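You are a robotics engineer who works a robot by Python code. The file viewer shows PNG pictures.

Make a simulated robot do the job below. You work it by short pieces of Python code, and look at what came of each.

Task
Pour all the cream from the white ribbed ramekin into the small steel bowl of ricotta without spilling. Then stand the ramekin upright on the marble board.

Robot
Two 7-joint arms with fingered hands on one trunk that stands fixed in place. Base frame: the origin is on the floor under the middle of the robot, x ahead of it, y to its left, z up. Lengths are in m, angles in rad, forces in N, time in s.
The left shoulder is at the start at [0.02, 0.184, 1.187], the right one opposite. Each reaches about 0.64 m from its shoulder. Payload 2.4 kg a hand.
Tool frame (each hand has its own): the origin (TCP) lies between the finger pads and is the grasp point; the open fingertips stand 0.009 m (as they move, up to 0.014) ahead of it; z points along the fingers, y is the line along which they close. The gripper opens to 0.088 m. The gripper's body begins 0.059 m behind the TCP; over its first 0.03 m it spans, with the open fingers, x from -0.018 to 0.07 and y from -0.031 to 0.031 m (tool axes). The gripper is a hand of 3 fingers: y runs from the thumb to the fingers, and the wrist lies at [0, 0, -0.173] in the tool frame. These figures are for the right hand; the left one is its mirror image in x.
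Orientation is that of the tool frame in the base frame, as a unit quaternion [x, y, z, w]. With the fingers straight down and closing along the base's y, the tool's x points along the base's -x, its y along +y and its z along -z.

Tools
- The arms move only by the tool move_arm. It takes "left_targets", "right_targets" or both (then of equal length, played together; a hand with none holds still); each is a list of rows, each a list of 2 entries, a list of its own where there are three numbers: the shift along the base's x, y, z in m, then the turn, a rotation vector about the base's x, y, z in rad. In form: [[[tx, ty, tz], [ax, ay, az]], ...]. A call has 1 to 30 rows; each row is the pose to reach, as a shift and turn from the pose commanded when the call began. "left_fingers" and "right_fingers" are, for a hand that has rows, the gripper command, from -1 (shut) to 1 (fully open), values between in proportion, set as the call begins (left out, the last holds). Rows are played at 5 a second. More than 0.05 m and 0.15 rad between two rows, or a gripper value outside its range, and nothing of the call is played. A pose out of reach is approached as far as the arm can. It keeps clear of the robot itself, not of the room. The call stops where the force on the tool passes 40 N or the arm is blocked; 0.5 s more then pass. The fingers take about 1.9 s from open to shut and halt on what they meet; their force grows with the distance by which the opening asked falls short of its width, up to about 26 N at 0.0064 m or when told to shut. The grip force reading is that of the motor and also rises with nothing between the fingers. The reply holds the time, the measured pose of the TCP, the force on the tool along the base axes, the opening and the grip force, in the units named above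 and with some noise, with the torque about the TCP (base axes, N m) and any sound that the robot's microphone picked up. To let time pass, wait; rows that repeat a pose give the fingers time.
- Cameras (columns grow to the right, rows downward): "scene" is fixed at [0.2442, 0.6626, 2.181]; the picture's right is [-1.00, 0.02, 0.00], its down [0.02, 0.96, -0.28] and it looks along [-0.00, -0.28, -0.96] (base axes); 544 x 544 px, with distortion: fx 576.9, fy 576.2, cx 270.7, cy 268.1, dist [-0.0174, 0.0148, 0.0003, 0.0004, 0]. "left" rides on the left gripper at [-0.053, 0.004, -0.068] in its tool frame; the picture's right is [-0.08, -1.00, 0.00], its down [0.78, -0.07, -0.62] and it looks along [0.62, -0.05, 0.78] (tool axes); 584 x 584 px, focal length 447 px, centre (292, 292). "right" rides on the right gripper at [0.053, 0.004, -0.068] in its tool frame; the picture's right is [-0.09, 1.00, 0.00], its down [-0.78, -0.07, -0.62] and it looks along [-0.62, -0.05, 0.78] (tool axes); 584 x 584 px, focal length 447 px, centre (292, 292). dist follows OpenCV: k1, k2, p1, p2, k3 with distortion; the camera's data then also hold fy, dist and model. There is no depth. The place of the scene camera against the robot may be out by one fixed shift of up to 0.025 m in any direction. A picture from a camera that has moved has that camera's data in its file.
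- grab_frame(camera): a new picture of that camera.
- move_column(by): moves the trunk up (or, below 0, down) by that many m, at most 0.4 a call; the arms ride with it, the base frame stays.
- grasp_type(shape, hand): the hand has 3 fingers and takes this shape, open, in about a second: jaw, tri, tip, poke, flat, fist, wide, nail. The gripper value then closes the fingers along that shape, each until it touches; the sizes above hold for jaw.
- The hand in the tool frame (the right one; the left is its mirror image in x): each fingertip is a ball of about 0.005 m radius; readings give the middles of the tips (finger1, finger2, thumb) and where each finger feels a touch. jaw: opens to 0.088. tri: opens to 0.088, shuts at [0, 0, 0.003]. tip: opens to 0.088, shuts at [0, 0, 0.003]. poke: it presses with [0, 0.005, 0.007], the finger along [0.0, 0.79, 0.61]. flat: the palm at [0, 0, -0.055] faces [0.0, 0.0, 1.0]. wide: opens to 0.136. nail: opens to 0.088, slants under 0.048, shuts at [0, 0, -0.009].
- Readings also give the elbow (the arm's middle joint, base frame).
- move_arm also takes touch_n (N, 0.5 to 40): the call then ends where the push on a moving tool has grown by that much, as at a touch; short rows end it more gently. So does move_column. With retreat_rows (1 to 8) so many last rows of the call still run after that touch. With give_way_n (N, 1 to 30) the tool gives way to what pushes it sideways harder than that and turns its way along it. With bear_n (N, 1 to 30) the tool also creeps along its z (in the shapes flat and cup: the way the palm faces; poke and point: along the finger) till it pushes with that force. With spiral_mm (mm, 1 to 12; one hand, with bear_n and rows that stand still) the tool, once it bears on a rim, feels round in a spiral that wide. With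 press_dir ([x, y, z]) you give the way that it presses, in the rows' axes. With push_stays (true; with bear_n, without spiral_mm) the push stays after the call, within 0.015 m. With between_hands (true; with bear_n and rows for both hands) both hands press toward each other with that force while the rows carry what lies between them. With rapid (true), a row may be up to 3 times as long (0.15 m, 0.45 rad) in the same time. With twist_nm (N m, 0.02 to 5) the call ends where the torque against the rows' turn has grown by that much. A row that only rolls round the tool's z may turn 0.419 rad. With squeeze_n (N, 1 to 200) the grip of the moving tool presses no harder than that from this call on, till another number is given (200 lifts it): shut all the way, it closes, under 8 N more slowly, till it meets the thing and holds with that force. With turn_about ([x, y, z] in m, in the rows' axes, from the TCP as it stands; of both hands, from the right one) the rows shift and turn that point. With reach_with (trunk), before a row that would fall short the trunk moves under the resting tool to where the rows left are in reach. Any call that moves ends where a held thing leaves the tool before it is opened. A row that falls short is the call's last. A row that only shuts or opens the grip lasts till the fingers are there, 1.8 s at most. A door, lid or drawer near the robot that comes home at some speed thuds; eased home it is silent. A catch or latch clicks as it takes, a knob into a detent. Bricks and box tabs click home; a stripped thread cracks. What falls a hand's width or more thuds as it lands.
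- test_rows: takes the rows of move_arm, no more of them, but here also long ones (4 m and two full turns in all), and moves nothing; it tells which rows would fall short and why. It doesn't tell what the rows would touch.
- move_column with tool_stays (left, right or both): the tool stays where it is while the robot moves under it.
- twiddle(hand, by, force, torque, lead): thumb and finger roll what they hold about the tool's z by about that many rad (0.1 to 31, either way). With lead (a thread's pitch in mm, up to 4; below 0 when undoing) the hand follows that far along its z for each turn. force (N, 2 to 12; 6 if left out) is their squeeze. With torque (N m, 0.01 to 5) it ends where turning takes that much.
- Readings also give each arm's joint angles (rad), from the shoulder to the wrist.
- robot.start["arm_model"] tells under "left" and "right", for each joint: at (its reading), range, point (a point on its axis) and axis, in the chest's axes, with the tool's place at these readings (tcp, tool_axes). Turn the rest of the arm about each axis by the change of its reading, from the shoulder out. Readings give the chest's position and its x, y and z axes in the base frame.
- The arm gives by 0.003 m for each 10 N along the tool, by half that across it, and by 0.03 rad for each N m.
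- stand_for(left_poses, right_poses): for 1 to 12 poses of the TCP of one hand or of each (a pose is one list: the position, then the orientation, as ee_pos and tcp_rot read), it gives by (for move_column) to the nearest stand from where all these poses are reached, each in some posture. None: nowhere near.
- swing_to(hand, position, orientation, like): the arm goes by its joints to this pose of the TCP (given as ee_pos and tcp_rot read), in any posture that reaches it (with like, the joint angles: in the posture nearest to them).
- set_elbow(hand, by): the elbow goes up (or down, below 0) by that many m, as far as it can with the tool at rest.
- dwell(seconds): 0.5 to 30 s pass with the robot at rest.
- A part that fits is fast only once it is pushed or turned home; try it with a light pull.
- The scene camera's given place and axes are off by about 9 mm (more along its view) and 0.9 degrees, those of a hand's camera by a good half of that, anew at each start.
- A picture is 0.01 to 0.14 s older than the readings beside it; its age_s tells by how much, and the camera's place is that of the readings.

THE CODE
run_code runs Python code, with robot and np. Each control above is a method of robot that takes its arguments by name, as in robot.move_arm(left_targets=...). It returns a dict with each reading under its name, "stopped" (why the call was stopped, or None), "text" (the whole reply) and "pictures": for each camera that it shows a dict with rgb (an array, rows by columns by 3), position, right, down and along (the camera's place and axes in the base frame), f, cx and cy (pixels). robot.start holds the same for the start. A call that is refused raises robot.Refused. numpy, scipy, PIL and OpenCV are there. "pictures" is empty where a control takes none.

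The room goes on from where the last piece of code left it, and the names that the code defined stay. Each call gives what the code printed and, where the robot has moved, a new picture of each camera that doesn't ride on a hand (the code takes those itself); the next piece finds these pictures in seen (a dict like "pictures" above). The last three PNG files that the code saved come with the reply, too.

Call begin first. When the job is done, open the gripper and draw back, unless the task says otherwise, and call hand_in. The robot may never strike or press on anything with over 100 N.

Request:
begin()

```text
The code runs in /workdir/runs/start0.
clock: 0.0
left_ee_pos: [0.3141, 0.3362, 1.3167]
left_tcp_rot: [0.0, 1.0, 0.0, 0.0]
left_contact_force: [-0.5, -0.9, -0.6]
left_ft_torque: [-0.04, 0.03, 0.03]
left_width: 0.0882
left_grasp_force: 0.0
left_shape: jaw
left_fingertips: [[-0.0071, 0.0479, 0.003], [0.0081, 0.0493, 0.003], [-0.0007, -0.0495, 0.003]]
left_joint angles: [2.681, 0.157, -0.593, 0.733, 0.143, -1.937, 1.023]
left_elbow: [0.1417, 0.2384, 1.3858]
right_ee_pos: [0.2932, -0.2537, 1.2115]
right_tcp_rot: [0.0, 1.0, 0.001, 0.001]
right_contact_force: [0.6, 0.3, 0.3]
right_ft_torque: [0.03, -0.01, -0.04]
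right_width: 0.0881
right_grasp_force: 0.1
right_shape: jaw
right_fingertips: [[0.0071, 0.0491, 0.0033], [-0.0084, 0.0491, 0.0031], [-0.0007, -0.0499, 0.0034]]
right_joint angles: [2.733, 0.883, 0.808, 1.693, -0.908, -1.737, -0.977]
right_elbow: [0.1015, -0.358, 1.3344]
trunk travel left (down, up): [-0.4, 0.43]
chest position: [0.0002, 0.0007, 1.1862]
chest axes: [[1.0, 0.0, -0.0002], [0.0, 1.0, 0.0], [0.0002, 0.0, 1.0]]
at 0 s; pictures: scene
```

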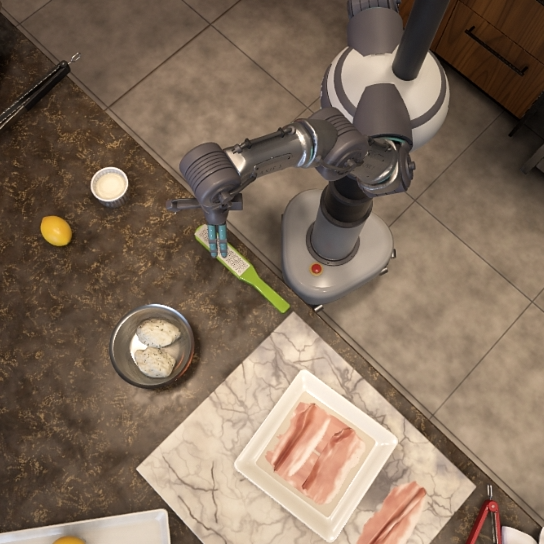

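```python
from PIL import Image
import json
s=robot.start
print({k:v for k,v in s.items() if k not in('pictures','text')})
def save(p,name,scale=1):
    im=Image.fromarray(p['rgb'])
    if scale!=1: im=im.resize((im.width*scale,im.height*scale),Image.LANCZOS)
    im.save(name)
p=s['pictures']['scene']
print({k:v for k,v in p.items() if k!='rgb'})
save(p,'scene.png',2)
for c in('left','right'):
    r=robot.grab_frame(camera=c)
    q=r['pictures'][c]
    print({k:v for k,v in q.items() if k!='rgb'})
    save(q,c+'.png')
```

```text
{'stopped': None, 'clock': 0.0, 'left_ee_pos': [0.3141, 0.3362, 1.3167], 'left_tcp_rot': [0.0, 1.0, 0.0, 0.0], 'left_contact_force': [-0.5, -0.9, -0.6], 'left_ft_torque': [-0.04, 0.03, 0.03], 'left_width': 0.0882, 'left_grasp_force': 0.0, 'left_shape': 'jaw', 'left_fingertips': [[-0.0071, 0.0479, 0.003], [0.0081, 0.0493, 0.003], [-0.0007, -0.0495, 0.003]], 'left_joint angles': [2.681, 0.157, -0.593, 0.733, 0.143, -1.937, 1.023], 'left_elbow': [0.1417, 0.2384, 1.3858], 'right_ee_pos': [0.2932, -0.2537, 1.2115], 'right_tcp_rot': [0.0, 1.0, 0.001, 0.001], 'right_contact_force': [0.6, 0.3, 0.3], 'right_ft_torque': [0.03, -0.01, -0.04], 'right_width': 0.0881, 'right_grasp_force': 0.1, 'right_shape': 'jaw', 'right_fingertips': [[0.0071, 0.0491, 0.0033], [-0.0084, 0.0491, 0.0031], [-0.0007, -0.0499, 0.0034]], 'right_joint angles': [2.733, 0.883, 0.808, 1.693, -0.908, -1.737, -0.977], 'right_elbow': [0.1015, -0.358, 1.3344], 'trunk travel left (down, up)': [-0.4, 0.43], 'chest position': [0.0002, 0.0007, 1.1862], 'chest axes': [[1.0, 0.0, -0.0002], [0.0, 1.0, 0.0], [0.0002, 0.0, 1.0]], 'arm_model': {'left': {'at': [2.68083, 0.15708, -0.59411, 0.73374, 0.14277, -1.93662, 1.02294], 'range': [[-1.15192, 2.96706], [-0.40143, 2.56563], [-2.56563, 2.56563],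 [0.03491, 2.51327], [-2.86234, 2.86234], [-2.00713, 2.00713], [-3.00197, 3.00197]], 'point': [[0.0198, 0.1232, 0.0002], [0.0198, 0.1843, 0.0002], [0.0513, 0.1956, 0.0637], [0.1432, 0.2362, 0.2002], [0.1935, 0.2626, 0.2497], [0.3132, 0.3356, 0.3034], [0.3132, 0.3356, 0.2484]], 'axis': [[0.0, -1.0, 0.0], [-0.8958, 0.0, 0.4445], [-0.439, -0.1564, -0.8848], [-0.5591, 0.8184, 0.1327], [-0.797, -0.4864, -0.358], [0.5208, -0.8537, 0.0002], [-0.0004, 0.0, 1.0]], 'slides': [False, False, False, False, False, False, False], 'tcp': [0.3133, 0.3356, 0.1303], 'tool_axes': [[-1.0, 0.0, -0.0004], [0.0, 1.0, 0.0], [0.0004, 0.0, -1.0]]}, 'right': {'at': [2.73266, 0.88279, 0.80844, 1.69332, -0.90757, -1.73625, -0.97826], 'range': [[-1.15192, 2.96706], [-0.40143, 2.56563], [-2.56563, 2.56563], [0.03491, 2.51327], [-2.86234, 2.86234], [-2.00713, 2.00713], [-3.00197, 3.00197]], 'point': [[0.0198, -0.1232, 0.0002], [0.0198, -0.1843, 0.0002], [0.0379, -0.2397, 0.0421], [0.1025, -0.357, 0.1459], [0.1697, -0.3368, 0.1735], [0.2926, -0.2542, 0.1983], [0.2926, -0.2542, 0.1433]], 'axis': [[0.0, -1.0, 0.0], [0.9176, 0.0, -0.3974], [0.2524, -0.7725, 0.5827], [-0.4517, 0.4386, 0.7769], [0.8185, 0.5502, 0.1653], [0.5579, -0.8299, 0.0003], [0.0007, 0.0, -1.0]], 'slides': [False, False, False, False, False, False, False], 'tcp': [0.2927, -0.2542, 0.0252], 'tool_axes': [[-1.0, 0.0007, -0.0007], [0.0007, 1.0, 0.0], [0.0007, 0.0, -1.0]]}}}
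{'position': array([0.2442, 0.6626, 2.181 ]), 'right': array([-0.9999,  0.0173,  0.    ]), 'down': array([ 0.0166,  0.9587, -0.2839]), 'along': array([-0.0049, -0.2839, -0.9589]), 'f': 576.9, 'cx': 270.7, 'cy': 268.1, 'fy': 576.2, 'dist': array([-0.0174,  0.0148,  0.0003,  0.0004,  0.    ]), 'model': 'radial', 'age_s': 0.026}
{'position': array([0.3663, 0.3381, 1.3834]), 'right': array([ 8.580e-02, -9.963e-01, -3.000e-04]), 'down': array([-0.7807, -0.0675,  0.6214]), 'along': array([-0.619 , -0.0531, -0.7836]), 'f': 446.8, 'cx': 292.0, 'cy': 292.0, 'age_s': 0.042}
{'position': array([ 0.2416, -0.2515,  1.2805]), 'right': array([ 8.530e-02,  9.963e-01, -4.000e-04]), 'down': array([ 0.7824, -0.0667,  0.6193]), 'along': array([ 0.617 , -0.0532, -0.7853]), 'f': 446.8, 'cx': 292.0, 'cy': 292.0, 'age_s': 0.033}
at 0 s; pictures: scene.png, left.png, right.png
```

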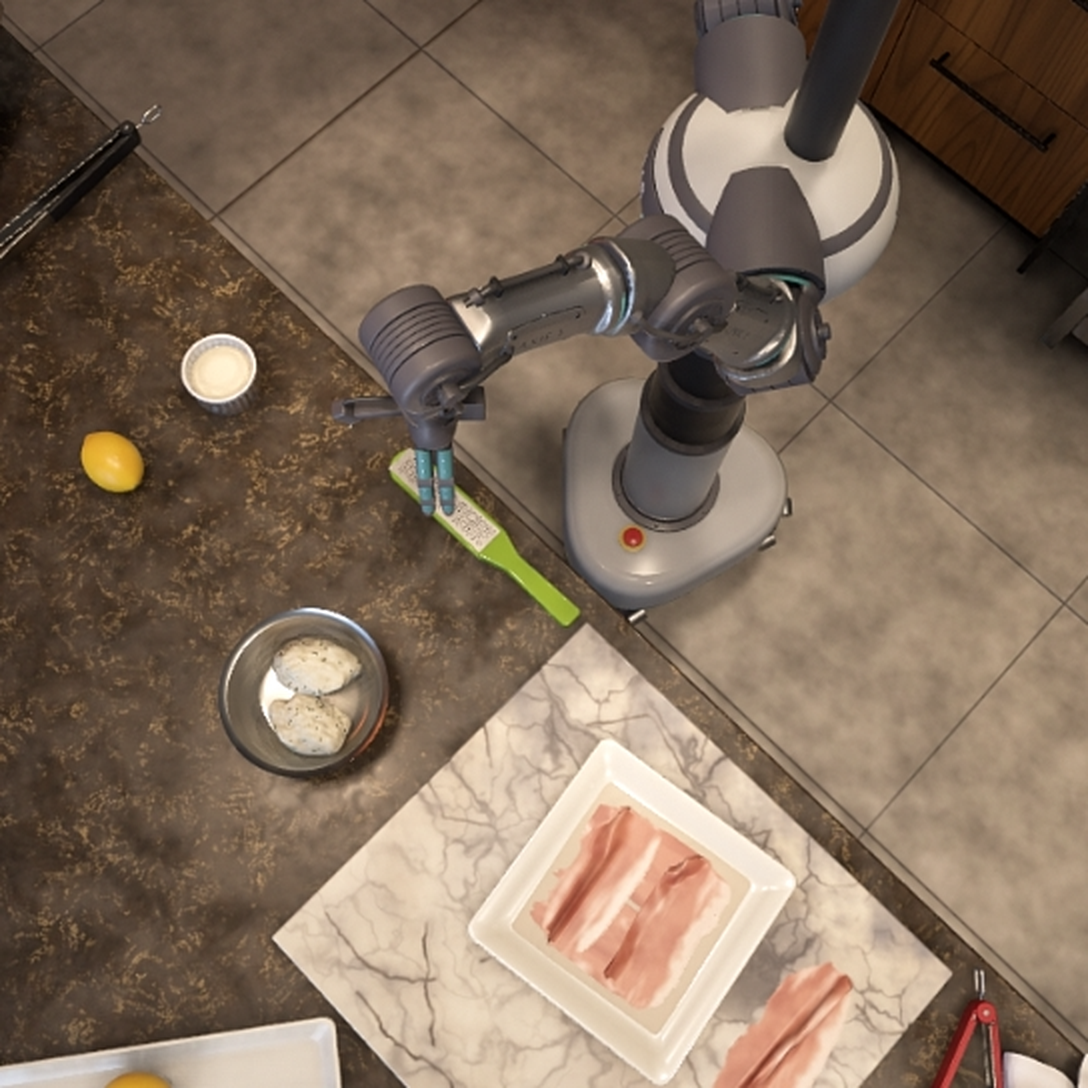

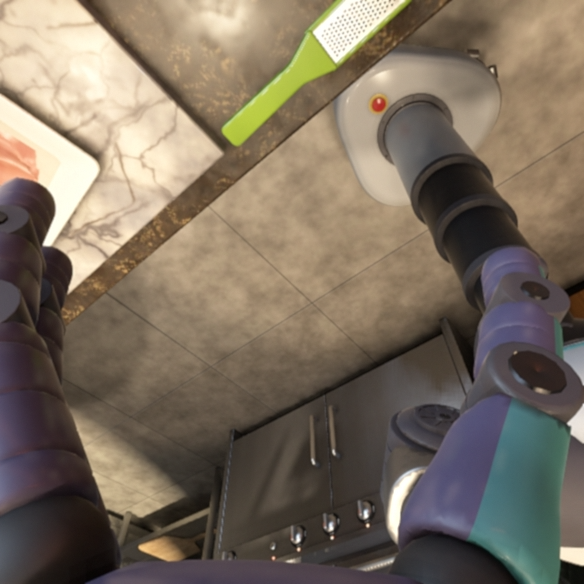

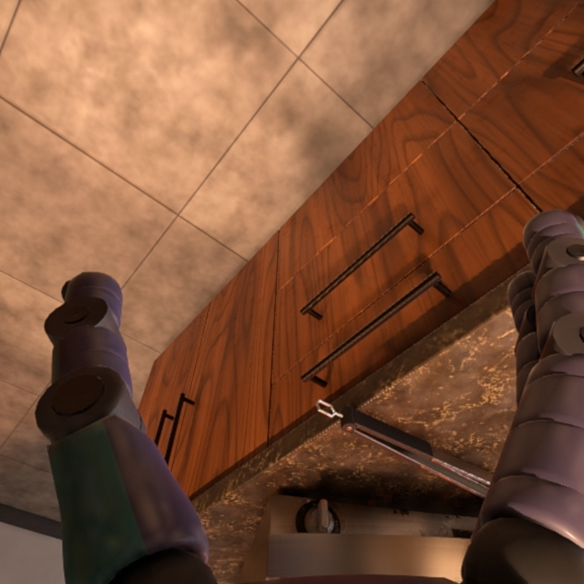

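```python
import cv2
from scipy.spatial.transform import Rotation as R
def ray(p,u,v):
    if 'dist' in p and p.get('dist') is not None:
        K=np.array([[p['f'],0,p['cx']],[0,p.get('fy',p['f']),p['cy']],[0,0,1]])
        x,y=cv2.undistortPoints(np.array([[[u,v]]],float),K,np.array(p['dist'],float))[0,0]
    else:
        x=(u-p['cx'])/p['f'];y=(v-p['cy'])/p['f']
    d=x*np.array(p['right'])+y*np.array(p['down'])+np.array(p['along'])
    return np.array(p['position']),d/np.linalg.norm(d)
def onz(p,u,v,z):
    o,d=ray(p,u,v); return o+d*(z-o[2])/d[2]
def proj(p,X):
    X=np.atleast_2d(X)-np.array(p['position'])
    x=X@p['right']/(X@p['along']); y=X@p['down']/(X@p['along'])
    if p.get('dist') is not None:
        k1,k2,p1,p2,k3=p['dist']; r2=x*x+y*y; k=1+k1*r2+k2*r2*r2+k3*r2**3
        x,y=x*k+2*p1*x*y+p2*(r2+2*x*x), y*k+p1*(r2+2*y*y)+2*p2*x*y
    return np.c_[p['cx']+p['f']*x,p['cy']+p.get('fy',p['f'])*y]
def tri(*obs):
    A=np.zeros((3,3));b=np.zeros(3)
    rs=[ray(*o) for o in obs]
    for o,d in rs:
        M=np.eye(3)-np.outer(d,d);A+=M;b+=M@o
    X=np.linalg.solve(A,b)
    return X,[np.linalg.norm(np.cross(X-o,d)) for o,d in rs]
S0=s['pictures']['scene']
L0=robot.grab_frame(camera='left')['pictures']['left']
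print(tri((S0,294,311.5),(L0,223,154)))
print(tri((S0,286,308.5),(L0,231,136)))
print(tri((S0,303,370),(L0,100,165)))
for z in(0.85,0.9,0.95):
  print(z,[onz(S0,u,v,z).round(3) for u,v in[(109.5,184),(152,346),(294,312),(137,469),(475,486)]])
```

```text
(array([0.18781207, 0.39427129, 0.93686499]), [np.float64(0.0007324079349998896), np.float64(0.0007324079350000039)])
(array([0.20526286, 0.38642987, 0.93245999]), [np.float64(0.0004943448412563566), np.float64(0.000494344841256403)])
(array([0.17009356, 0.52123506, 0.9423771 ]), [np.float64(0.0037128604321582655), np.float64(0.0037128604321583878)])
0.85 [array([0.64, 0.04, 0.85]), array([0.516, 0.452, 0.85 ]), array([0.184, 0.377, 0.85 ]), array([0.538, 0.722, 0.85 ]), array([-0.197,  0.77 ,  0.85 ])]
0.9 [array([0.625, 0.064, 0.9  ]), array([0.505, 0.46 , 0.9  ]), array([0.187, 0.388, 0.9  ]), array([0.527, 0.72 , 0.9  ]), array([-0.181,  0.766,  0.9  ])]
0.95 [array([0.61 , 0.087, 0.95 ]), array([0.495, 0.468, 0.95 ]), array([0.189, 0.399, 0.95 ]), array([0.516, 0.717, 0.95 ]), array([-0.164,  0.762,  0.95 ])]
at 0 s; pictures: none, as the robot has not moved
```

```python
st={'r':s}
def upd(r):
    st['r']=r; return r
def cur(h='left'):
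    r=st['r']; return np.array(r[h+'_ee_pos']),R.from_quat(r[h+'_tcp_rot'])
Rdown=R.from_quat([0,1,0,0])
def ori(yaw,pitch,roll=0):
    # yaw: heading of fingers (deg), pitch: deg below horizontal, roll about tool z
    return R.from_euler('z',yaw,degrees=True)*R.from_euler('y',-(90-pitch),degrees=True)*Rdown*R.from_euler('z',roll,degrees=True)
def rows_to(P,Q,h='left',dl=0.03,da=0.1,nmin=1,smooth=True):
    p0,q0=cur(h)
    dp=np.array(P)-p0; rv=(Q*q0.inv()).as_rotvec()
    k=1.5 if smooth else 1
    n=int(max(nmin,np.ceil(k*np.linalg.norm(dp)/dl),np.ceil(k*np.linalg.norm(rv)/da)))
    n=min(n,30)
    ts=np.arange(1,n+1)/n
    if smooth: ts=3*ts**2-2*ts**3
    return [[(dp*t).tolist(),(rv*t).tolist()] for t in ts]
def show(r,h='left'):
    print('t',r['clock'],'stop',r['stopped'],'pos',r[h+'_ee_pos'],'q',r[h+'_tcp_rot'],'F',r[h+'_contact_force'],'T',r[h+'_ft_torque'],'w',r[h+'_width'],'g',r[h+'_grasp_force'],'\n  J',r[h+'_joint angles'],'elb',r[h+'_elbow'],'chest',r['chest position'])
def go(P,Q,h='left',dl=0.04,da=0.12,nmin=1,**kw):
    r=robot.move_arm(**{h+'_targets':rows_to(P,Q,h,dl,da,nmin)},**kw)
    upd(r);show(r,h);return r
def cam(name,c='left',scale=1):
    p=robot.grab_frame(camera=c)['pictures'][c]; save(p,name+'.png',scale); return p
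print(ori(0,0).as_matrix().round(2))
t=robot.test_rows(left_targets=rows_to([0.46,0.2,1.2],ori(-20,30)))
print(t['text'])
```

```text
[[-0.  0.  1.]
 [ 0.  1.  0.]
 [-1.  0. -0.]]
every row is in reach
left fingertips at the last pose, as now bent (base frame): [[0.482, 0.243, 1.206], [0.475, 0.246, 1.192], [0.445, 0.152, 1.199]]
at 0 s; pictures: scene
```

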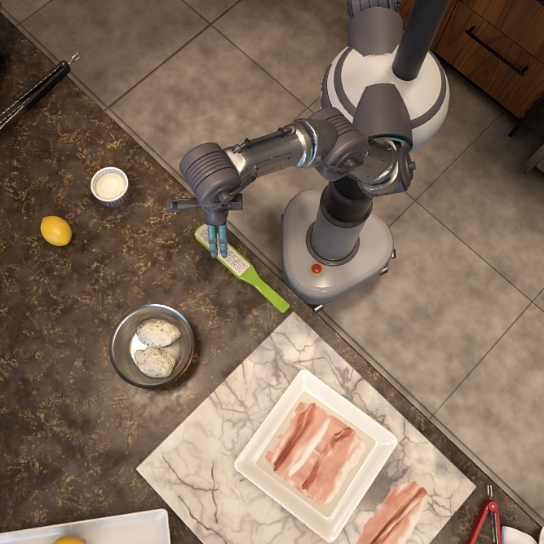

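```python
r=go([0.46,0.2,1.2],ori(-20,30))
L1=cam('L1',scale=2)
```

```text
t 3.3 stop None pos [0.4607, 0.1991, 1.2006] q [0.149, 0.852, -0.086, 0.494] F [0.6, 0.0, 0.0] T [0.06, 0.02, -0.02] w 0.0882 g 0.1 
  J [2.777, 0.508, 0.159, 1.834, 0.55, -0.044, 0.382] elb [0.1187, 0.2963, 1.3758] chest [0.0002, 0.0006, 1.1862]
at 3 s; pictures: scene, L1.png
```

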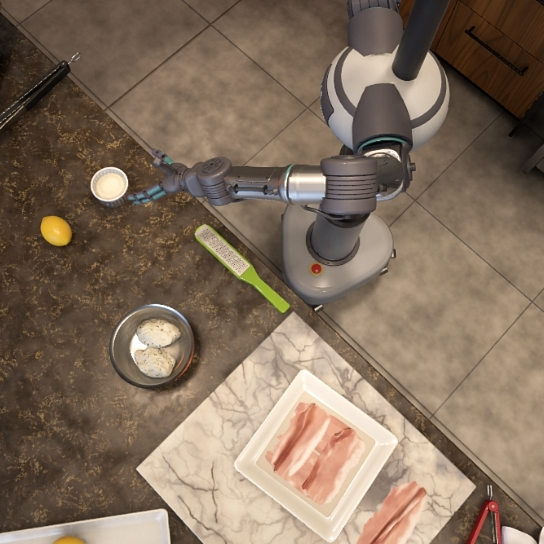

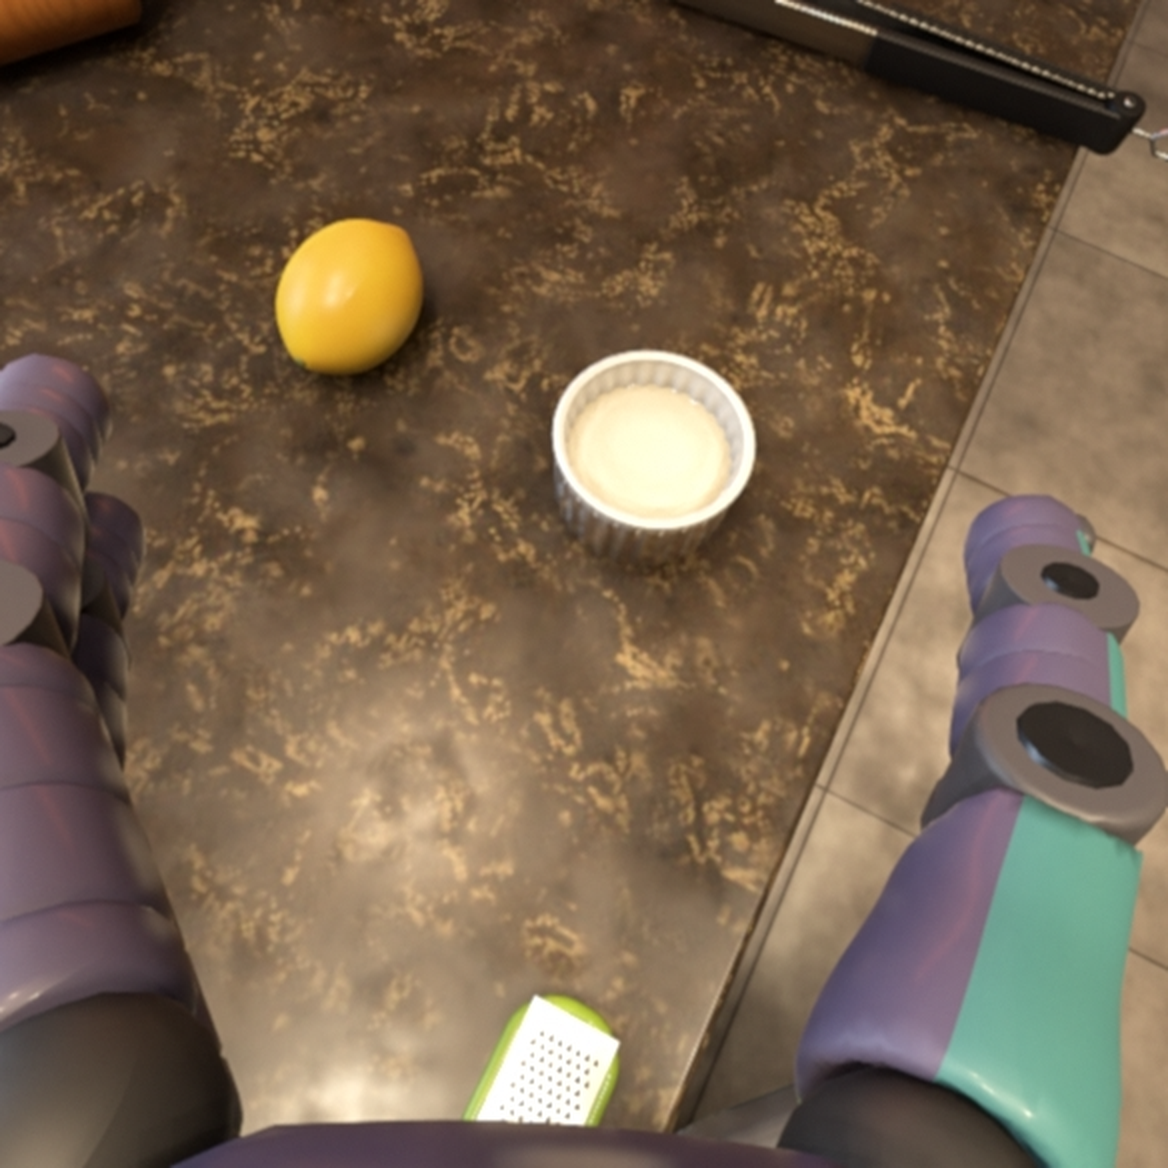

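```python
r=go([0.45,0.30,1.2],ori(-35,25))
L2=cam('L2',scale=2)
r=go([0.42,0.38,1.2],ori(40,30))
L3=cam('L3',scale=2)
r=go([0.36,0.50,1.2],ori(60,30))
L4=cam('L4',scale=2)
```

```text
t 5.2 stop None pos [0.4474, 0.3009, 1.1989] q [0.253, 0.806, -0.163, 0.51] F [-0.5, -1.1, 0.1] T [0.03, -0.01, 0.01] w 0.0882 g 0.1 
  J [2.747, 0.878, 0.072, 1.487, 0.335, -0.609, 0.134] elb [0.1045, 0.3687, 1.3178] chest [0.0002, 0.0007, 1.1862]
t 10.0 stop None pos [0.4216, 0.3775, 1.2016] q [-0.296, 0.814, 0.169, 0.471] F [0.4, -0.2, -0.4] T [0.0, 0.03, 0.05] w 0.0882 g 0.0 
  J [2.62, -0.223, -0.635, 1.854, 2.255, -0.094, -0.185] elb [0.1564, 0.1487, 1.3826] chest [0.0002, 0.0007, 1.1865]
t 11.6 stop None pos [0.3604, 0.5035, 1.1981] q [-0.432, 0.752, 0.252, 0.43] F [-0.4, 0.4, 0.2] T [-0.02, 0.0, 0.02] w 0.0882 g 0.1 
  J [2.552, 0.014, -0.843, 1.719, 2.215, 0.033, -0.143] elb [0.1672, 0.2072, 1.3749] chest [0.0002, 0.0008, 1.1865]
at 12 s; pictures: scene, L2.png, L3.png, L4.png
```

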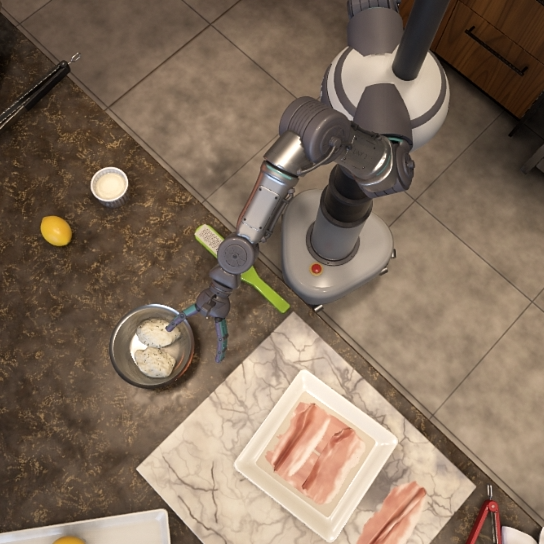

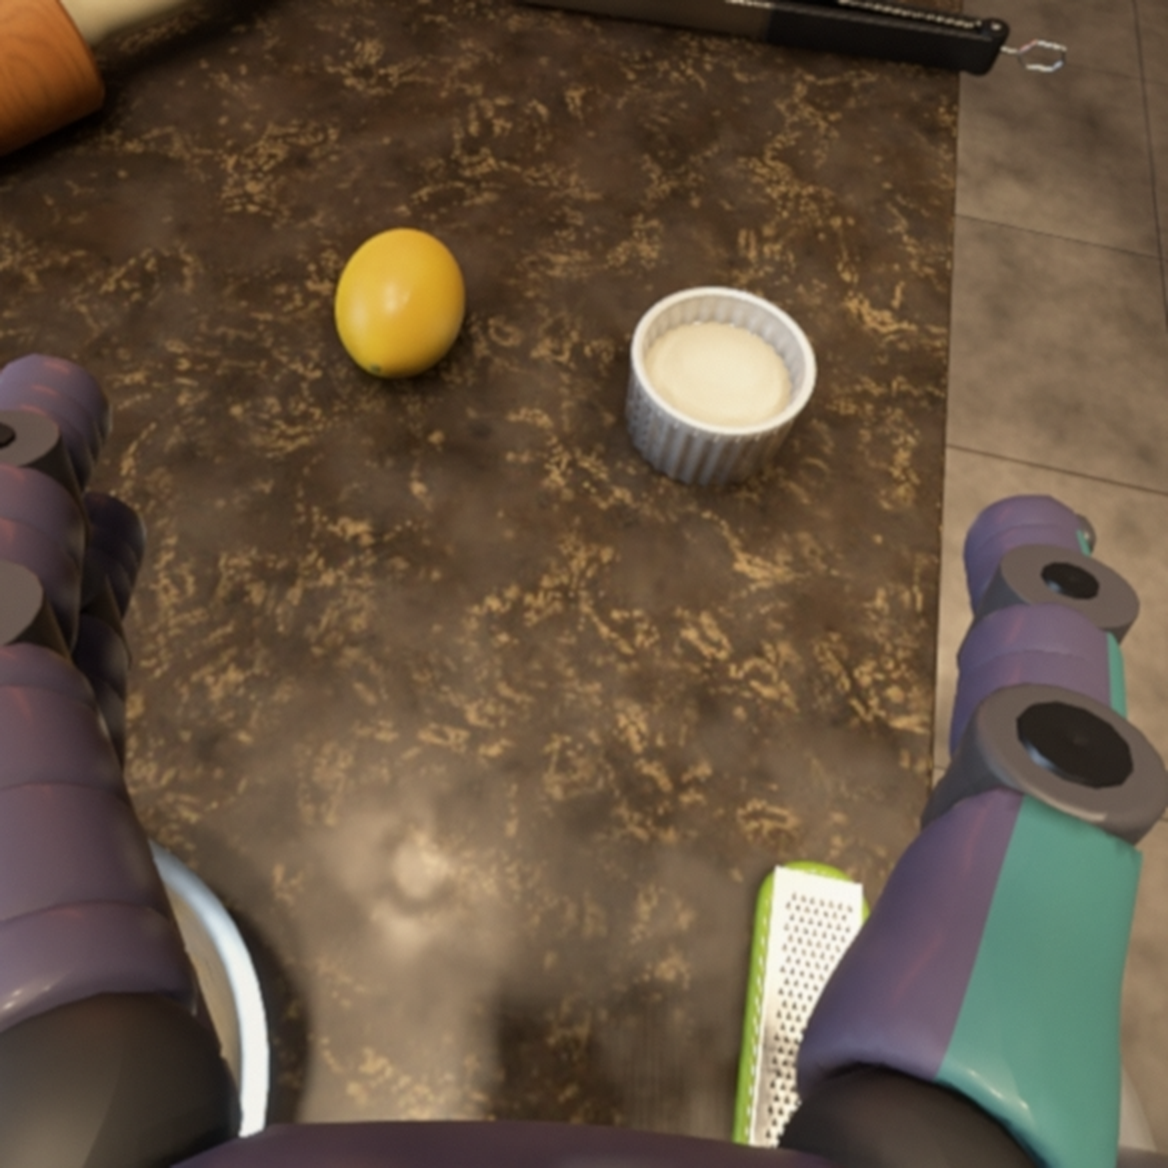

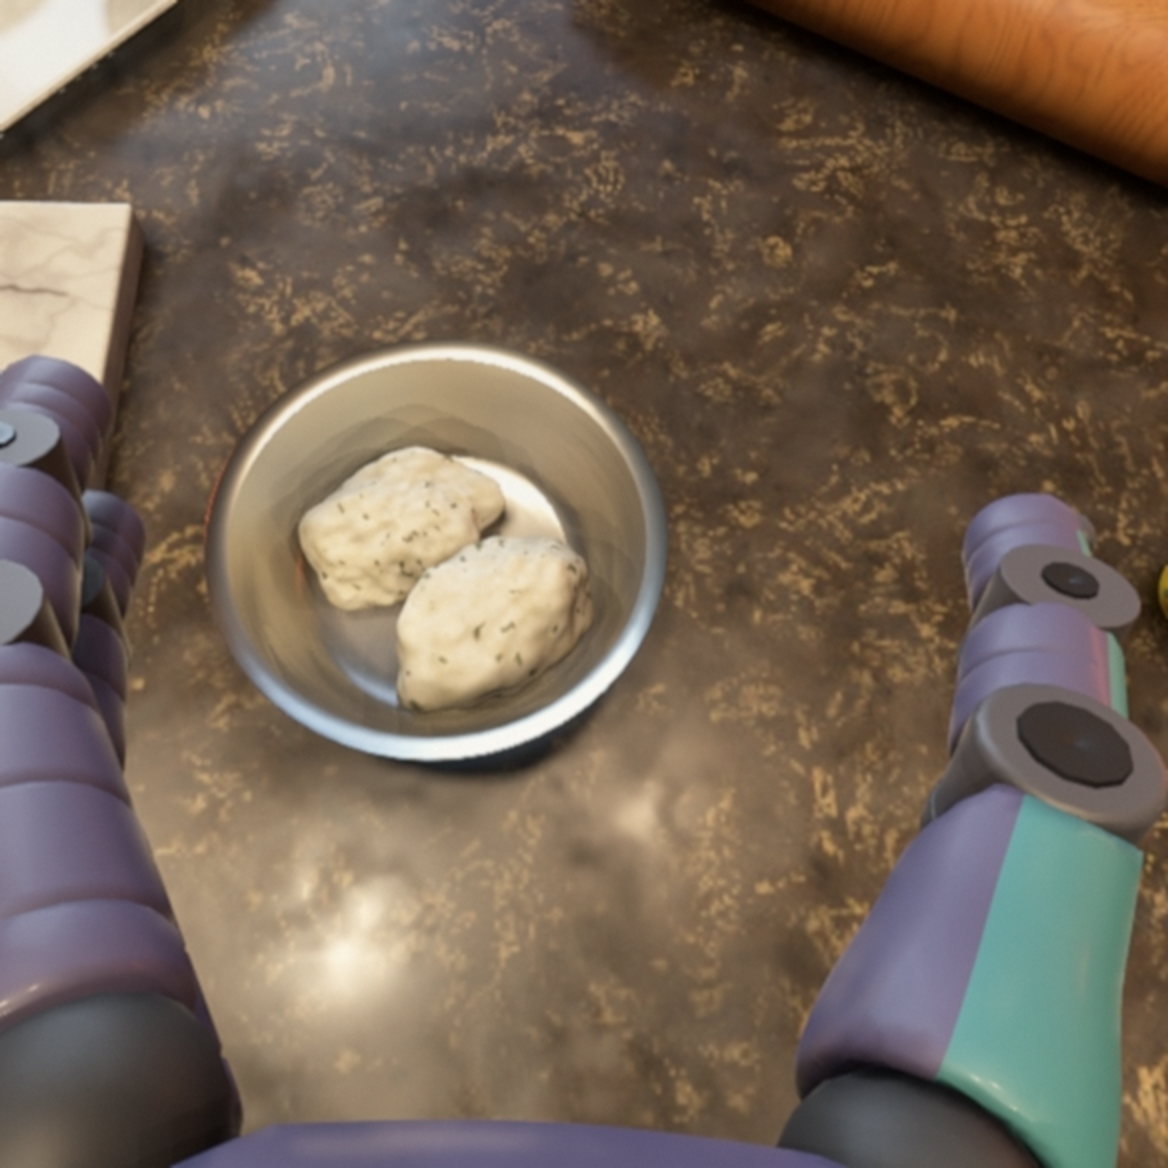

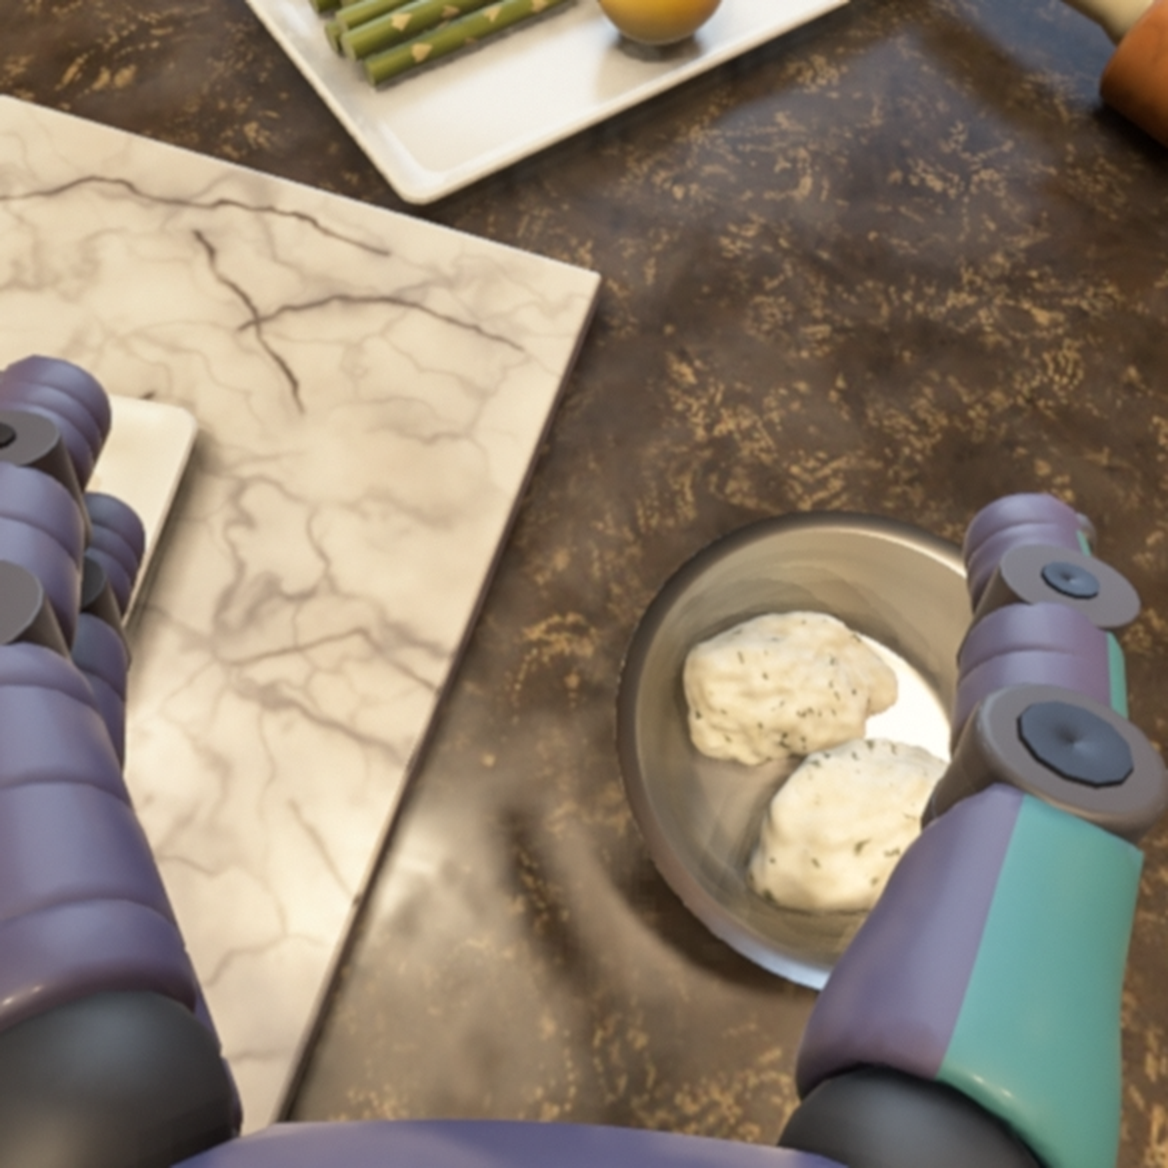

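```python
r=go([0.47,0.36,1.16],ori(15,15,25))
L5=cam('L5',scale=1)
r=go([0.52,0.22,1.13],ori(-10,20,-25))
L6=cam('L6',scale=1)
r=go([0.50,0.12,1.10],ori(-12,15,0))
L7=cam('L7',scale=2)
```

```text
t 15.4 stop None pos [0.4694, 0.3572, 1.1598] q [0.069, 0.789, 0.208, 0.573] F [-0.3, 0.2, -0.8] T [-0.01, 0.03, -0.01] w 0.0882 g 0.0 
  J [2.168, -0.293, -0.925, 1.868, 2.717, -0.939, -0.913] elb [0.2243, 0.1341, 1.3077] chest [0.0007, 0.0001, 1.188]
t 18.0 stop None pos [0.5202, 0.2207, 1.1319] q [-0.105, 0.812, -0.171, 0.548] F [-0.3, 0.4, 0.3] T [-0.02, 0.0, -0.02] w 0.0882 g 0.1 
  J [2.346, -0.072, -0.335, 1.691, 2.468, -0.738, -0.442] elb [0.2069, 0.1771, 1.3353] chest [0.0007, 0.0001, 1.1876]
t 19.5 stop None pos [0.5032, 0.1372, 1.1032] q [0.057, 0.797, -0.083, 0.596] F [-0.1, -0.5, 0.1] T [-0.01, 0.03, 0.01] w 0.0882 g 0.0 
  J [2.278, -0.394, -0.297, 1.831, 2.861, -0.906, -0.888] elb [0.2044, 0.0998, 1.3143] chest [0.0007, 0.0006, 1.1878]
at 19 s; pictures: scene, L5.png, L6.png, L7.png
```

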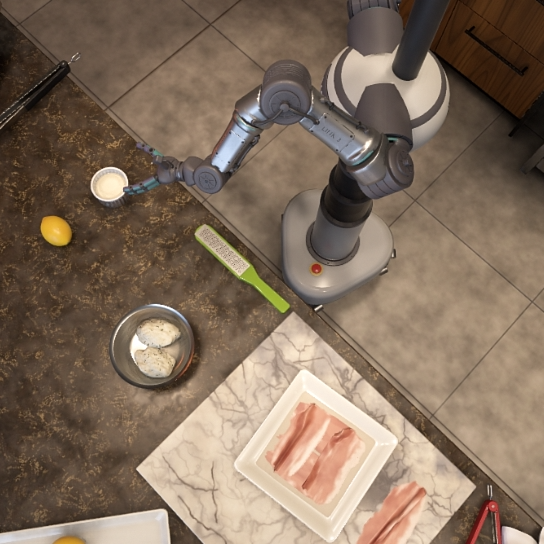

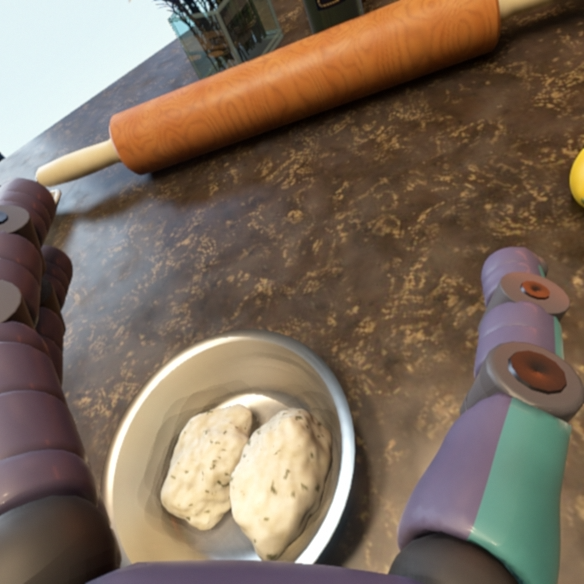

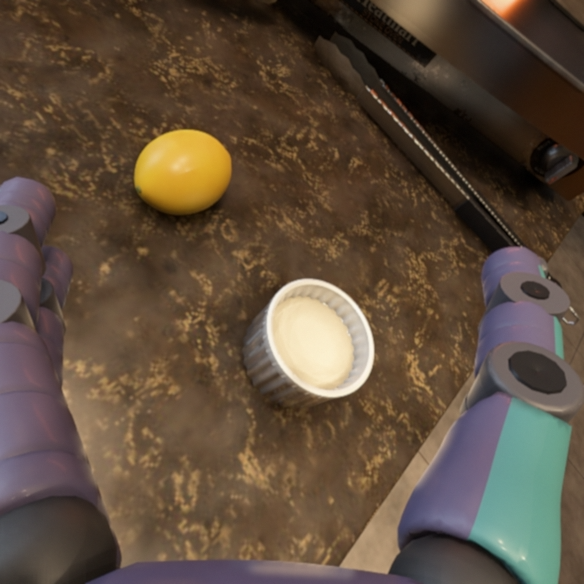

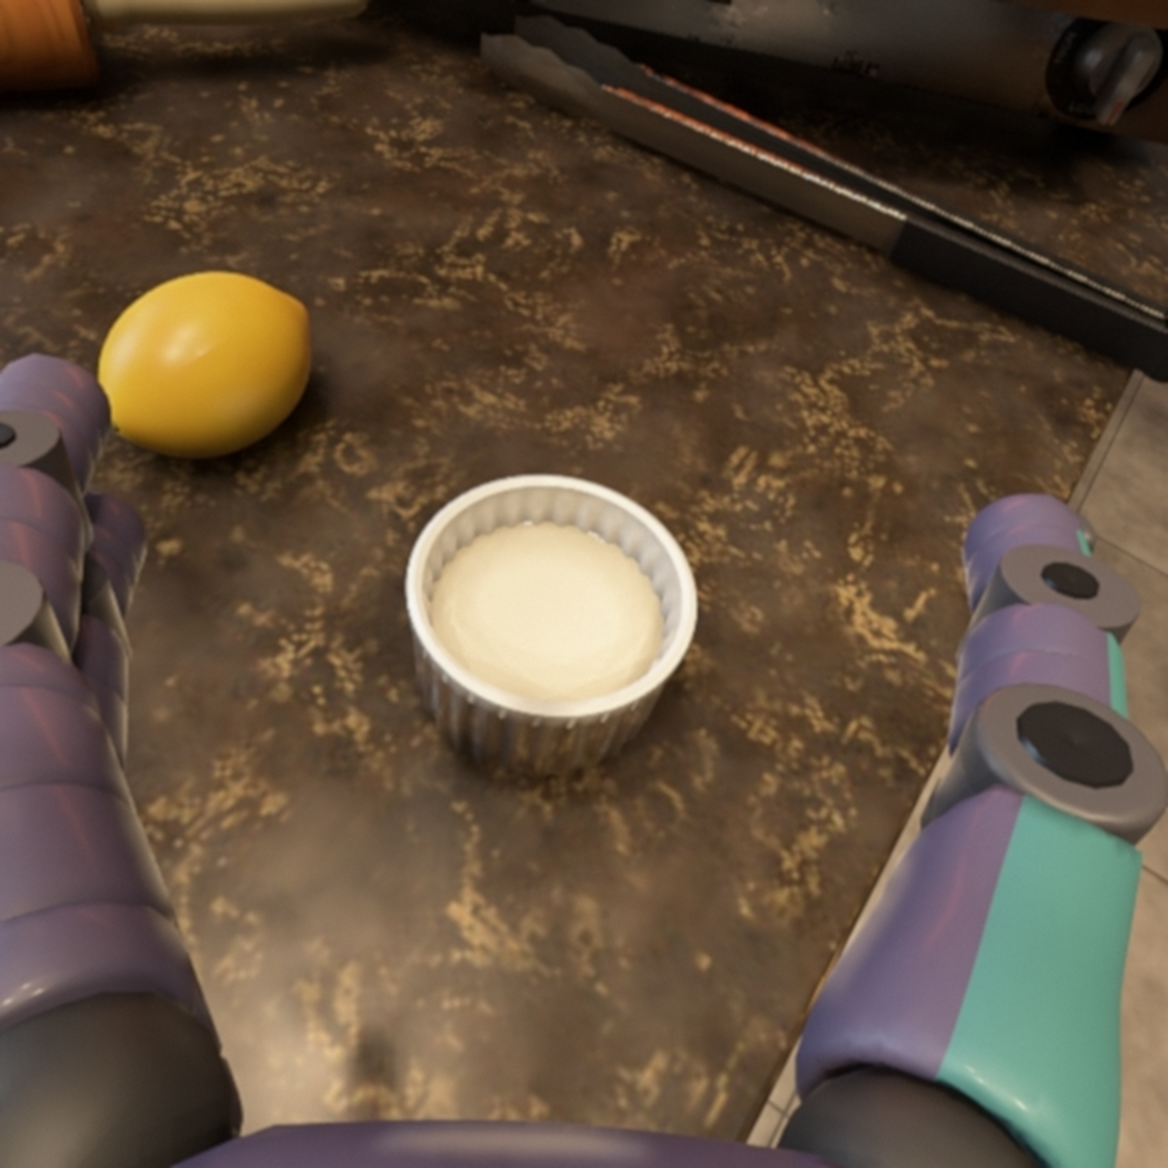

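```python
print(r['text'])
from scipy.optimize import least_squares
def rays(p,uv):
    uv=np.atleast_2d(np.array(uv,float))
    if p.get('dist') is not None:
        K=np.array([[p['f'],0,p['cx']],[0,p.get('fy',p['f']),p['cy']],[0,0,1]])
        xy=cv2.undistortPoints(uv[:,None,:],K,np.array(p['dist'],float))[:,0]
    else: xy=(uv-[p['cx'],p['cy']])/p['f']
    return xy[:,:1]*p['right']+xy[:,1:]*p['down']+p['along']
def onzs(p,uv,z):
    d=rays(p,uv);o=np.array(p['position']);return o+d*((z-o[2])/d[:,2:])
def corr(p,c):
    M=np.c_[p['right'],p['down'],p['along']]
    U,_,Vt=np.linalg.svd(M);M=U@Vt
    M2=M@R.from_rotvec(c[3:6]).as_matrix()
    q=dict(p);q['position']=np.array(p['position'])+M@c[:3];q['right'],q['down'],q['along']=M2.T
    return q
x0,y0,res=0.1,-0.25,0.0008
W,H=1100,1400
gx,gy=np.meshgrid(x0+np.arange(W)*res,y0+np.arange(H)*res)
fmask=np.full((584,584),255,np.uint8)
cv2.fillPoly(fmask,[np.array([[0,170],[60,170],[80,260],[75,390],[125,550],[395,550],[395,520],[470,370],[478,240],[584,240],[584,584],[0,584]])],0)
def ortho(p,z=0.92,hand=True):
    X=np.c_[gx.ravel(),gy.ravel(),np.full(gx.size,z)]
    uv=proj(p,X).astype(np.float32); bad=((X-p['position'])@p['along'])<0.05; uv[bad]=-10
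    mx=uv[:,0].reshape(H,W);my=uv[:,1].reshape(H,W)
    im=cv2.remap(p['rgb'],mx,my,cv2.INTER_CUBIC)
    m=cv2.remap(fmask if hand else np.full(p['rgb'].shape[:2],255,np.uint8),mx,my,cv2.INTER_NEAREST)
    return im,cv2.erode(m,np.ones((15,15),np.uint8))
views=[L1,L2,L3,L4,L5,L6,L7,S0]
sift=cv2.SIFT_create(contrastThreshold=0.02)
F=[]
for i,p in enumerate(views):
    im,m=ortho(p,hand=i<7)
    k,d=sift.detectAndCompute(cv2.cvtColor(im,cv2.COLOR_RGB2GRAY),m)
    pts=np.array([kk.pt for kk in k])
    X=np.c_[x0+pts[:,0]*res,y0+pts[:,1]*res,np.full(len(pts),0.92)]
    F.append((X,proj(p,X),d))
pairs=[]
bf=cv2.BFMatcher()
for i in range(8):
  for j in range(i+1,8):
    ms=[a for a,b in bf.knnMatch(F[i][2],F[j][2],k=2) if a.distance<0.75*b.distance and np.linalg.norm(F[i][0][a.queryIdx]-F[j][0][a.trainIdx])<0.04]
    if len(ms)<10: continue
    a=np.array([m.queryIdx for m in ms]);b=np.array([m.trainIdx for m in ms])
    Hm,inl=cv2.findHomography(F[i][0][a,:2]*1000,F[j][0][b,:2]*1000,cv2.RANSAC,1.2)
    if inl is None: continue
    inl=inl.ravel()>0
    if inl.sum()<10: continue
    pairs.append((i,j,F[i][1][a[inl]],F[j][1][b[inl]]))
    print(i,j,inl.sum(),(F[i][0][a[inl]]-F[j][0][b[inl]]).mean(0).round(4))
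def resid(x):
    vs=[corr(p,x[:6]+x[13+6*i:19+6*i]) for i,p in enumerate(views[:7])]+[corr(S0,x[6:12])]
    out=[]
    for i,j,a,b in pairs:
        out.append(((onzs(vs[i],a,x[12])-onzs(vs[j],b,x[12]))[:,:2]).ravel()/0.0007/np.sqrt(max(1,len(a)/30)))
    out.append(x[:3]/0.004);out.append(x[3:6]/0.008);out.append(x[6:9]/0.02);out.append(x[9:12]/0.015)
    out.append((x[13:].reshape(7,6)/np.array([.0004]*3+[.002]*3)).ravel())
    return np.concatenate(out)
x=np.zeros(13+42);x[12]=0.92
sol=least_squares(resid,x,loss='soft_l1');xc=sol.x
print(xc[:13].round(4),np.sqrt(np.mean(sol.fun**2)))
print(xc[13:].reshape(7,6).round(4))
print(np.sqrt(np.diag(np.linalg.inv(sol.jac.T@sol.jac)))[:13].round(4))
```

```text
clock: 19.5
left_ee_pos: [0.5032, 0.1372, 1.1032]
left_tcp_rot: [0.057, 0.797, -0.083, 0.596]
left_contact_force: [-0.1, -0.5, 0.1]
left_ft_torque: [-0.01, 0.03, 0.01]
left_width: 0.0882
left_grasp_force: 0.0
left_shape: jaw
left_fingertips: [[-0.0071, 0.0479, 0.003], [0.0081, 0.0493, 0.003], [-0.0007, -0.0495, 0.003]]
left_joint angles: [2.278, -0.394, -0.297, 1.831, 2.861, -0.906, -0.888]
left_elbow: [0.2044, 0.0998, 1.3143]
left hand out of reach, approached as far as the arm can: row 5 (row 5: joint 2, 5 at its end (1 is at the shoulder); short by 0.008 m and 0.035 rad)
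right_ee_pos: [0.2935, -0.2533, 1.2113]
right_tcp_rot: [0.0, 1.0, 0.001, 0.001]
right_contact_force: [-0.3, 0.7, 0.0]
right_ft_torque: [0.01, -0.01, 0.0]
right_width: 0.0881
right_grasp_force: 0.0
right_shape: jaw
right_fingertips: [[0.0071, 0.0491, 0.0033], [-0.0084, 0.0491, 0.0031], [-0.0007, -0.0499, 0.0034]]
right_joint angles: [2.731, 0.885, 0.806, 1.696, -0.909, -1.733, -0.977]
right_elbow: [0.1017, -0.3551, 1.3337]
left joints allow a turn about the tool's z of: [2.094, -3.84]
trunk travel left (down, up): [-0.4, 0.43]
chest position: [0.0007, 0.0006, 1.1878]
chest axes: [[1.0, 0.0, -0.0003], [0.0, 1.0, -0.0003], [0.0003, 0.0003, 1.0]]
0 1 1504 [ 0.0005 -0.0003  0.    ]
0 2 143 [ 0.0044 -0.0108  0.    ]
0 4 308 [ 0.0006 -0.0043  0.    ]
0 5 1410 [ 0.0028 -0.0059  0.    ]
0 6 1193 [0.0014 0.0001 0.    ]
0 7 623 [-0.0146  0.0141  0.    ]
1 2 272 [ 0.0044 -0.0106  0.    ]
1 4 395 [ 0.0001 -0.0048  0.    ]
1 5 1184 [ 0.0021 -0.0057  0.    ]
1 6 817 [0.0007 0.0003 0.    ]
1 7 723 [-0.0137  0.0124  0.    ]
2 3 532 [ 0.003  -0.0033  0.    ]
2 4 981 [-0.0037  0.0058  0.    ]
2 5 63 [-0.0005  0.0073  0.    ]
2 7 509 [-0.0219  0.0091  0.    ]
3 4 189 [-0.007   0.0092  0.    ]
3 7 296 [-0.0254  0.0049  0.    ]
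4 5 280 [0.0033 0.0004 0.    ]
4 6 101 [0.0016 0.0051 0.    ]
4 7 372 [-0.0191  0.0066  0.    ]
5 6 1118 [-0.0016  0.0065  0.    ]
5 7 460 [-0.0175  0.0214  0.    ]
6 7 321 [-0.0164  0.0171  0.    ]
[ 0.0039  0.0037 -0.0037 -0.0082 -0.0033  0.0014 -0.006  -0.0017  0.023
 -0.0047  0.0126 -0.0128  0.9109] 0.0813933994066887
[[-0.     -0.0001  0.0011 -0.0005 -0.0001  0.0006]
 [ 0.0002  0.0001 -0.0009  0.0001 -0.     -0.0013]
 [ 0.0003 -0.0001 -0.0001 -0.0003  0.0001  0.0008]
 [-0.0002  0.      0.     -0.     -0.0001 -0.0008]
 [ 0.     -0.0004 -0.0001  0.001  -0.0012  0.0002]
 [ 0.0002  0.      0.0002  0.0001  0.0011  0.0004]
 [-0.0009  0.0006 -0.0001 -0.0007  0.      0.    ]]
[0.0005 0.0006 0.0009 0.0011 0.0013 0.002  0.0025 0.0022 0.0031 0.0017
 0.0019 0.0022 0.0014]
at 19 s; pictures: none, as the robot has not moved
```

```python
V=[corr(p,xc[:6]+xc[13+6*i:19+6*i]) for i,p in enumerate(views[:7])]
SC=corr(S0,xc[6:12]); ZC=xc[12]
hc=lambda p:corr(p,xc[:6]); sc=lambda p:corr(p,xc[6:12])
def h2(pts): return (np.array(pts,float)+0.5)/2-0.5
def fitcirc(obs,x0):
    def f(x):
        return np.concatenate([np.linalg.norm(onzs(p,uv,x[2])[:,:2]-x[:2],axis=1)-x[3] for p,uv in obs])
    so=least_squares(f,x0);return so.x,np.std(so.fun)
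ram=[(V[0],h2([(553,435),(645,350),(755,440),(655,529),(582,374),(728,380),(727,503),(580,497)])),
(V[1],h2([(630,352),(712,287),(815,370),(735,434),(655,305),(790,314),(797,413),(660,407)])),
(V[6],h2([(406,592),(540,474),(696,602),(555,717),(445,507),(655,515),(657,682),(445,675)])),
(V[5],[(266,322),(308,279),(374,350),(330,397)])]
cr,e=fitcirc(ram,[0.6,0.09,0.96,0.04]);print(cr,e)
bw=[(V[2],h2([(206,545),(445,342),(667,535),(440,762),(275,405),(600,398),(600,697),(270,700)])),
(V[3],h2([(617,715),(820,512),(680,570),(680,900),(800,985),(940,537)])),
(V[4],[(250,331),(355,455),(104,490),(330,370),(150,382),(318,555)])]
cb,e=fitcirc(bw,[0.5,0.46,0.98,0.08]);print(cb,e)
print('board corner',tri((V[2],*h2((130,204))),(V[3],*h2((599,274))),(SC,136.5,468.5)))
print('board corner2',tri((hc(L0),223,154),(SC,294,311.5)))
def circ(c,r,z,n=90):
    a=np.linspace(0,2*np.pi,n);return np.c_[c[0]+r*np.cos(a),c[1]+r*np.sin(a),np.full(n,z)]
def overlay(p,curves,name,box=None,k=4):
    im=cv2.resize(p['rgb'],None,fx=k,fy=k,interpolation=cv2.INTER_CUBIC)
    cols=[(255,0,0),(0,255,0),(0,128,255),(255,0,255),(0,255,255),(255,255,0)]
    for i,c in enumerate(curves):
        for u,v in (proj(p,c)+0.5)*k-0.5:
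            if abs(u)<1e4 and abs(v)<1e4: cv2.circle(im,(int(round(u)),int(round(v))),1,cols[i%6],-1)
    if box: im=im[box[1]*k:box[3]*k,box[0]*k:box[2]*k]
    Image.fromarray(im).save(name)
overlay(V[6],[circ(cr,cr[3],cr[2]),circ(cr,cr[3]-0.005,ZC),circ(cr,cr[3]-0.006,cr[2]-0.015)],'o1.png',(180,210,380,410),5)
overlay(V[1],[circ(cr,cr[3],cr[2]),circ(cr,cr[3]-0.005,ZC),circ(cr,cr[3]-0.006,cr[2]-0.015)],'o2.png',(290,120,430,260),7)
overlay(SC,[circ(cr,cr[3],cr[2]),circ(cb,cb[3],cb[2])],'o3.png',(40,140,290,420),4)
```

```text
[0.59131485 0.10517059 0.96111551 0.042298  ] 0.0005002077740459057
[0.47696448 0.47229987 0.96383799 0.08764631] 0.0007543798809853053
board corner (array([0.50292989, 0.71617317, 0.93020362]), [np.float64(0.000865441044102113), np.float64(0.0005048449373982391), np.float64(0.001340635074267205)])
board corner2 (array([0.17691912, 0.39374337, 0.9259304 ]), [np.float64(0.0010200665783333426), np.float64(0.0010200665783332782)])
at 19 s; pictures: o1.png, o2.png, o3.png
```

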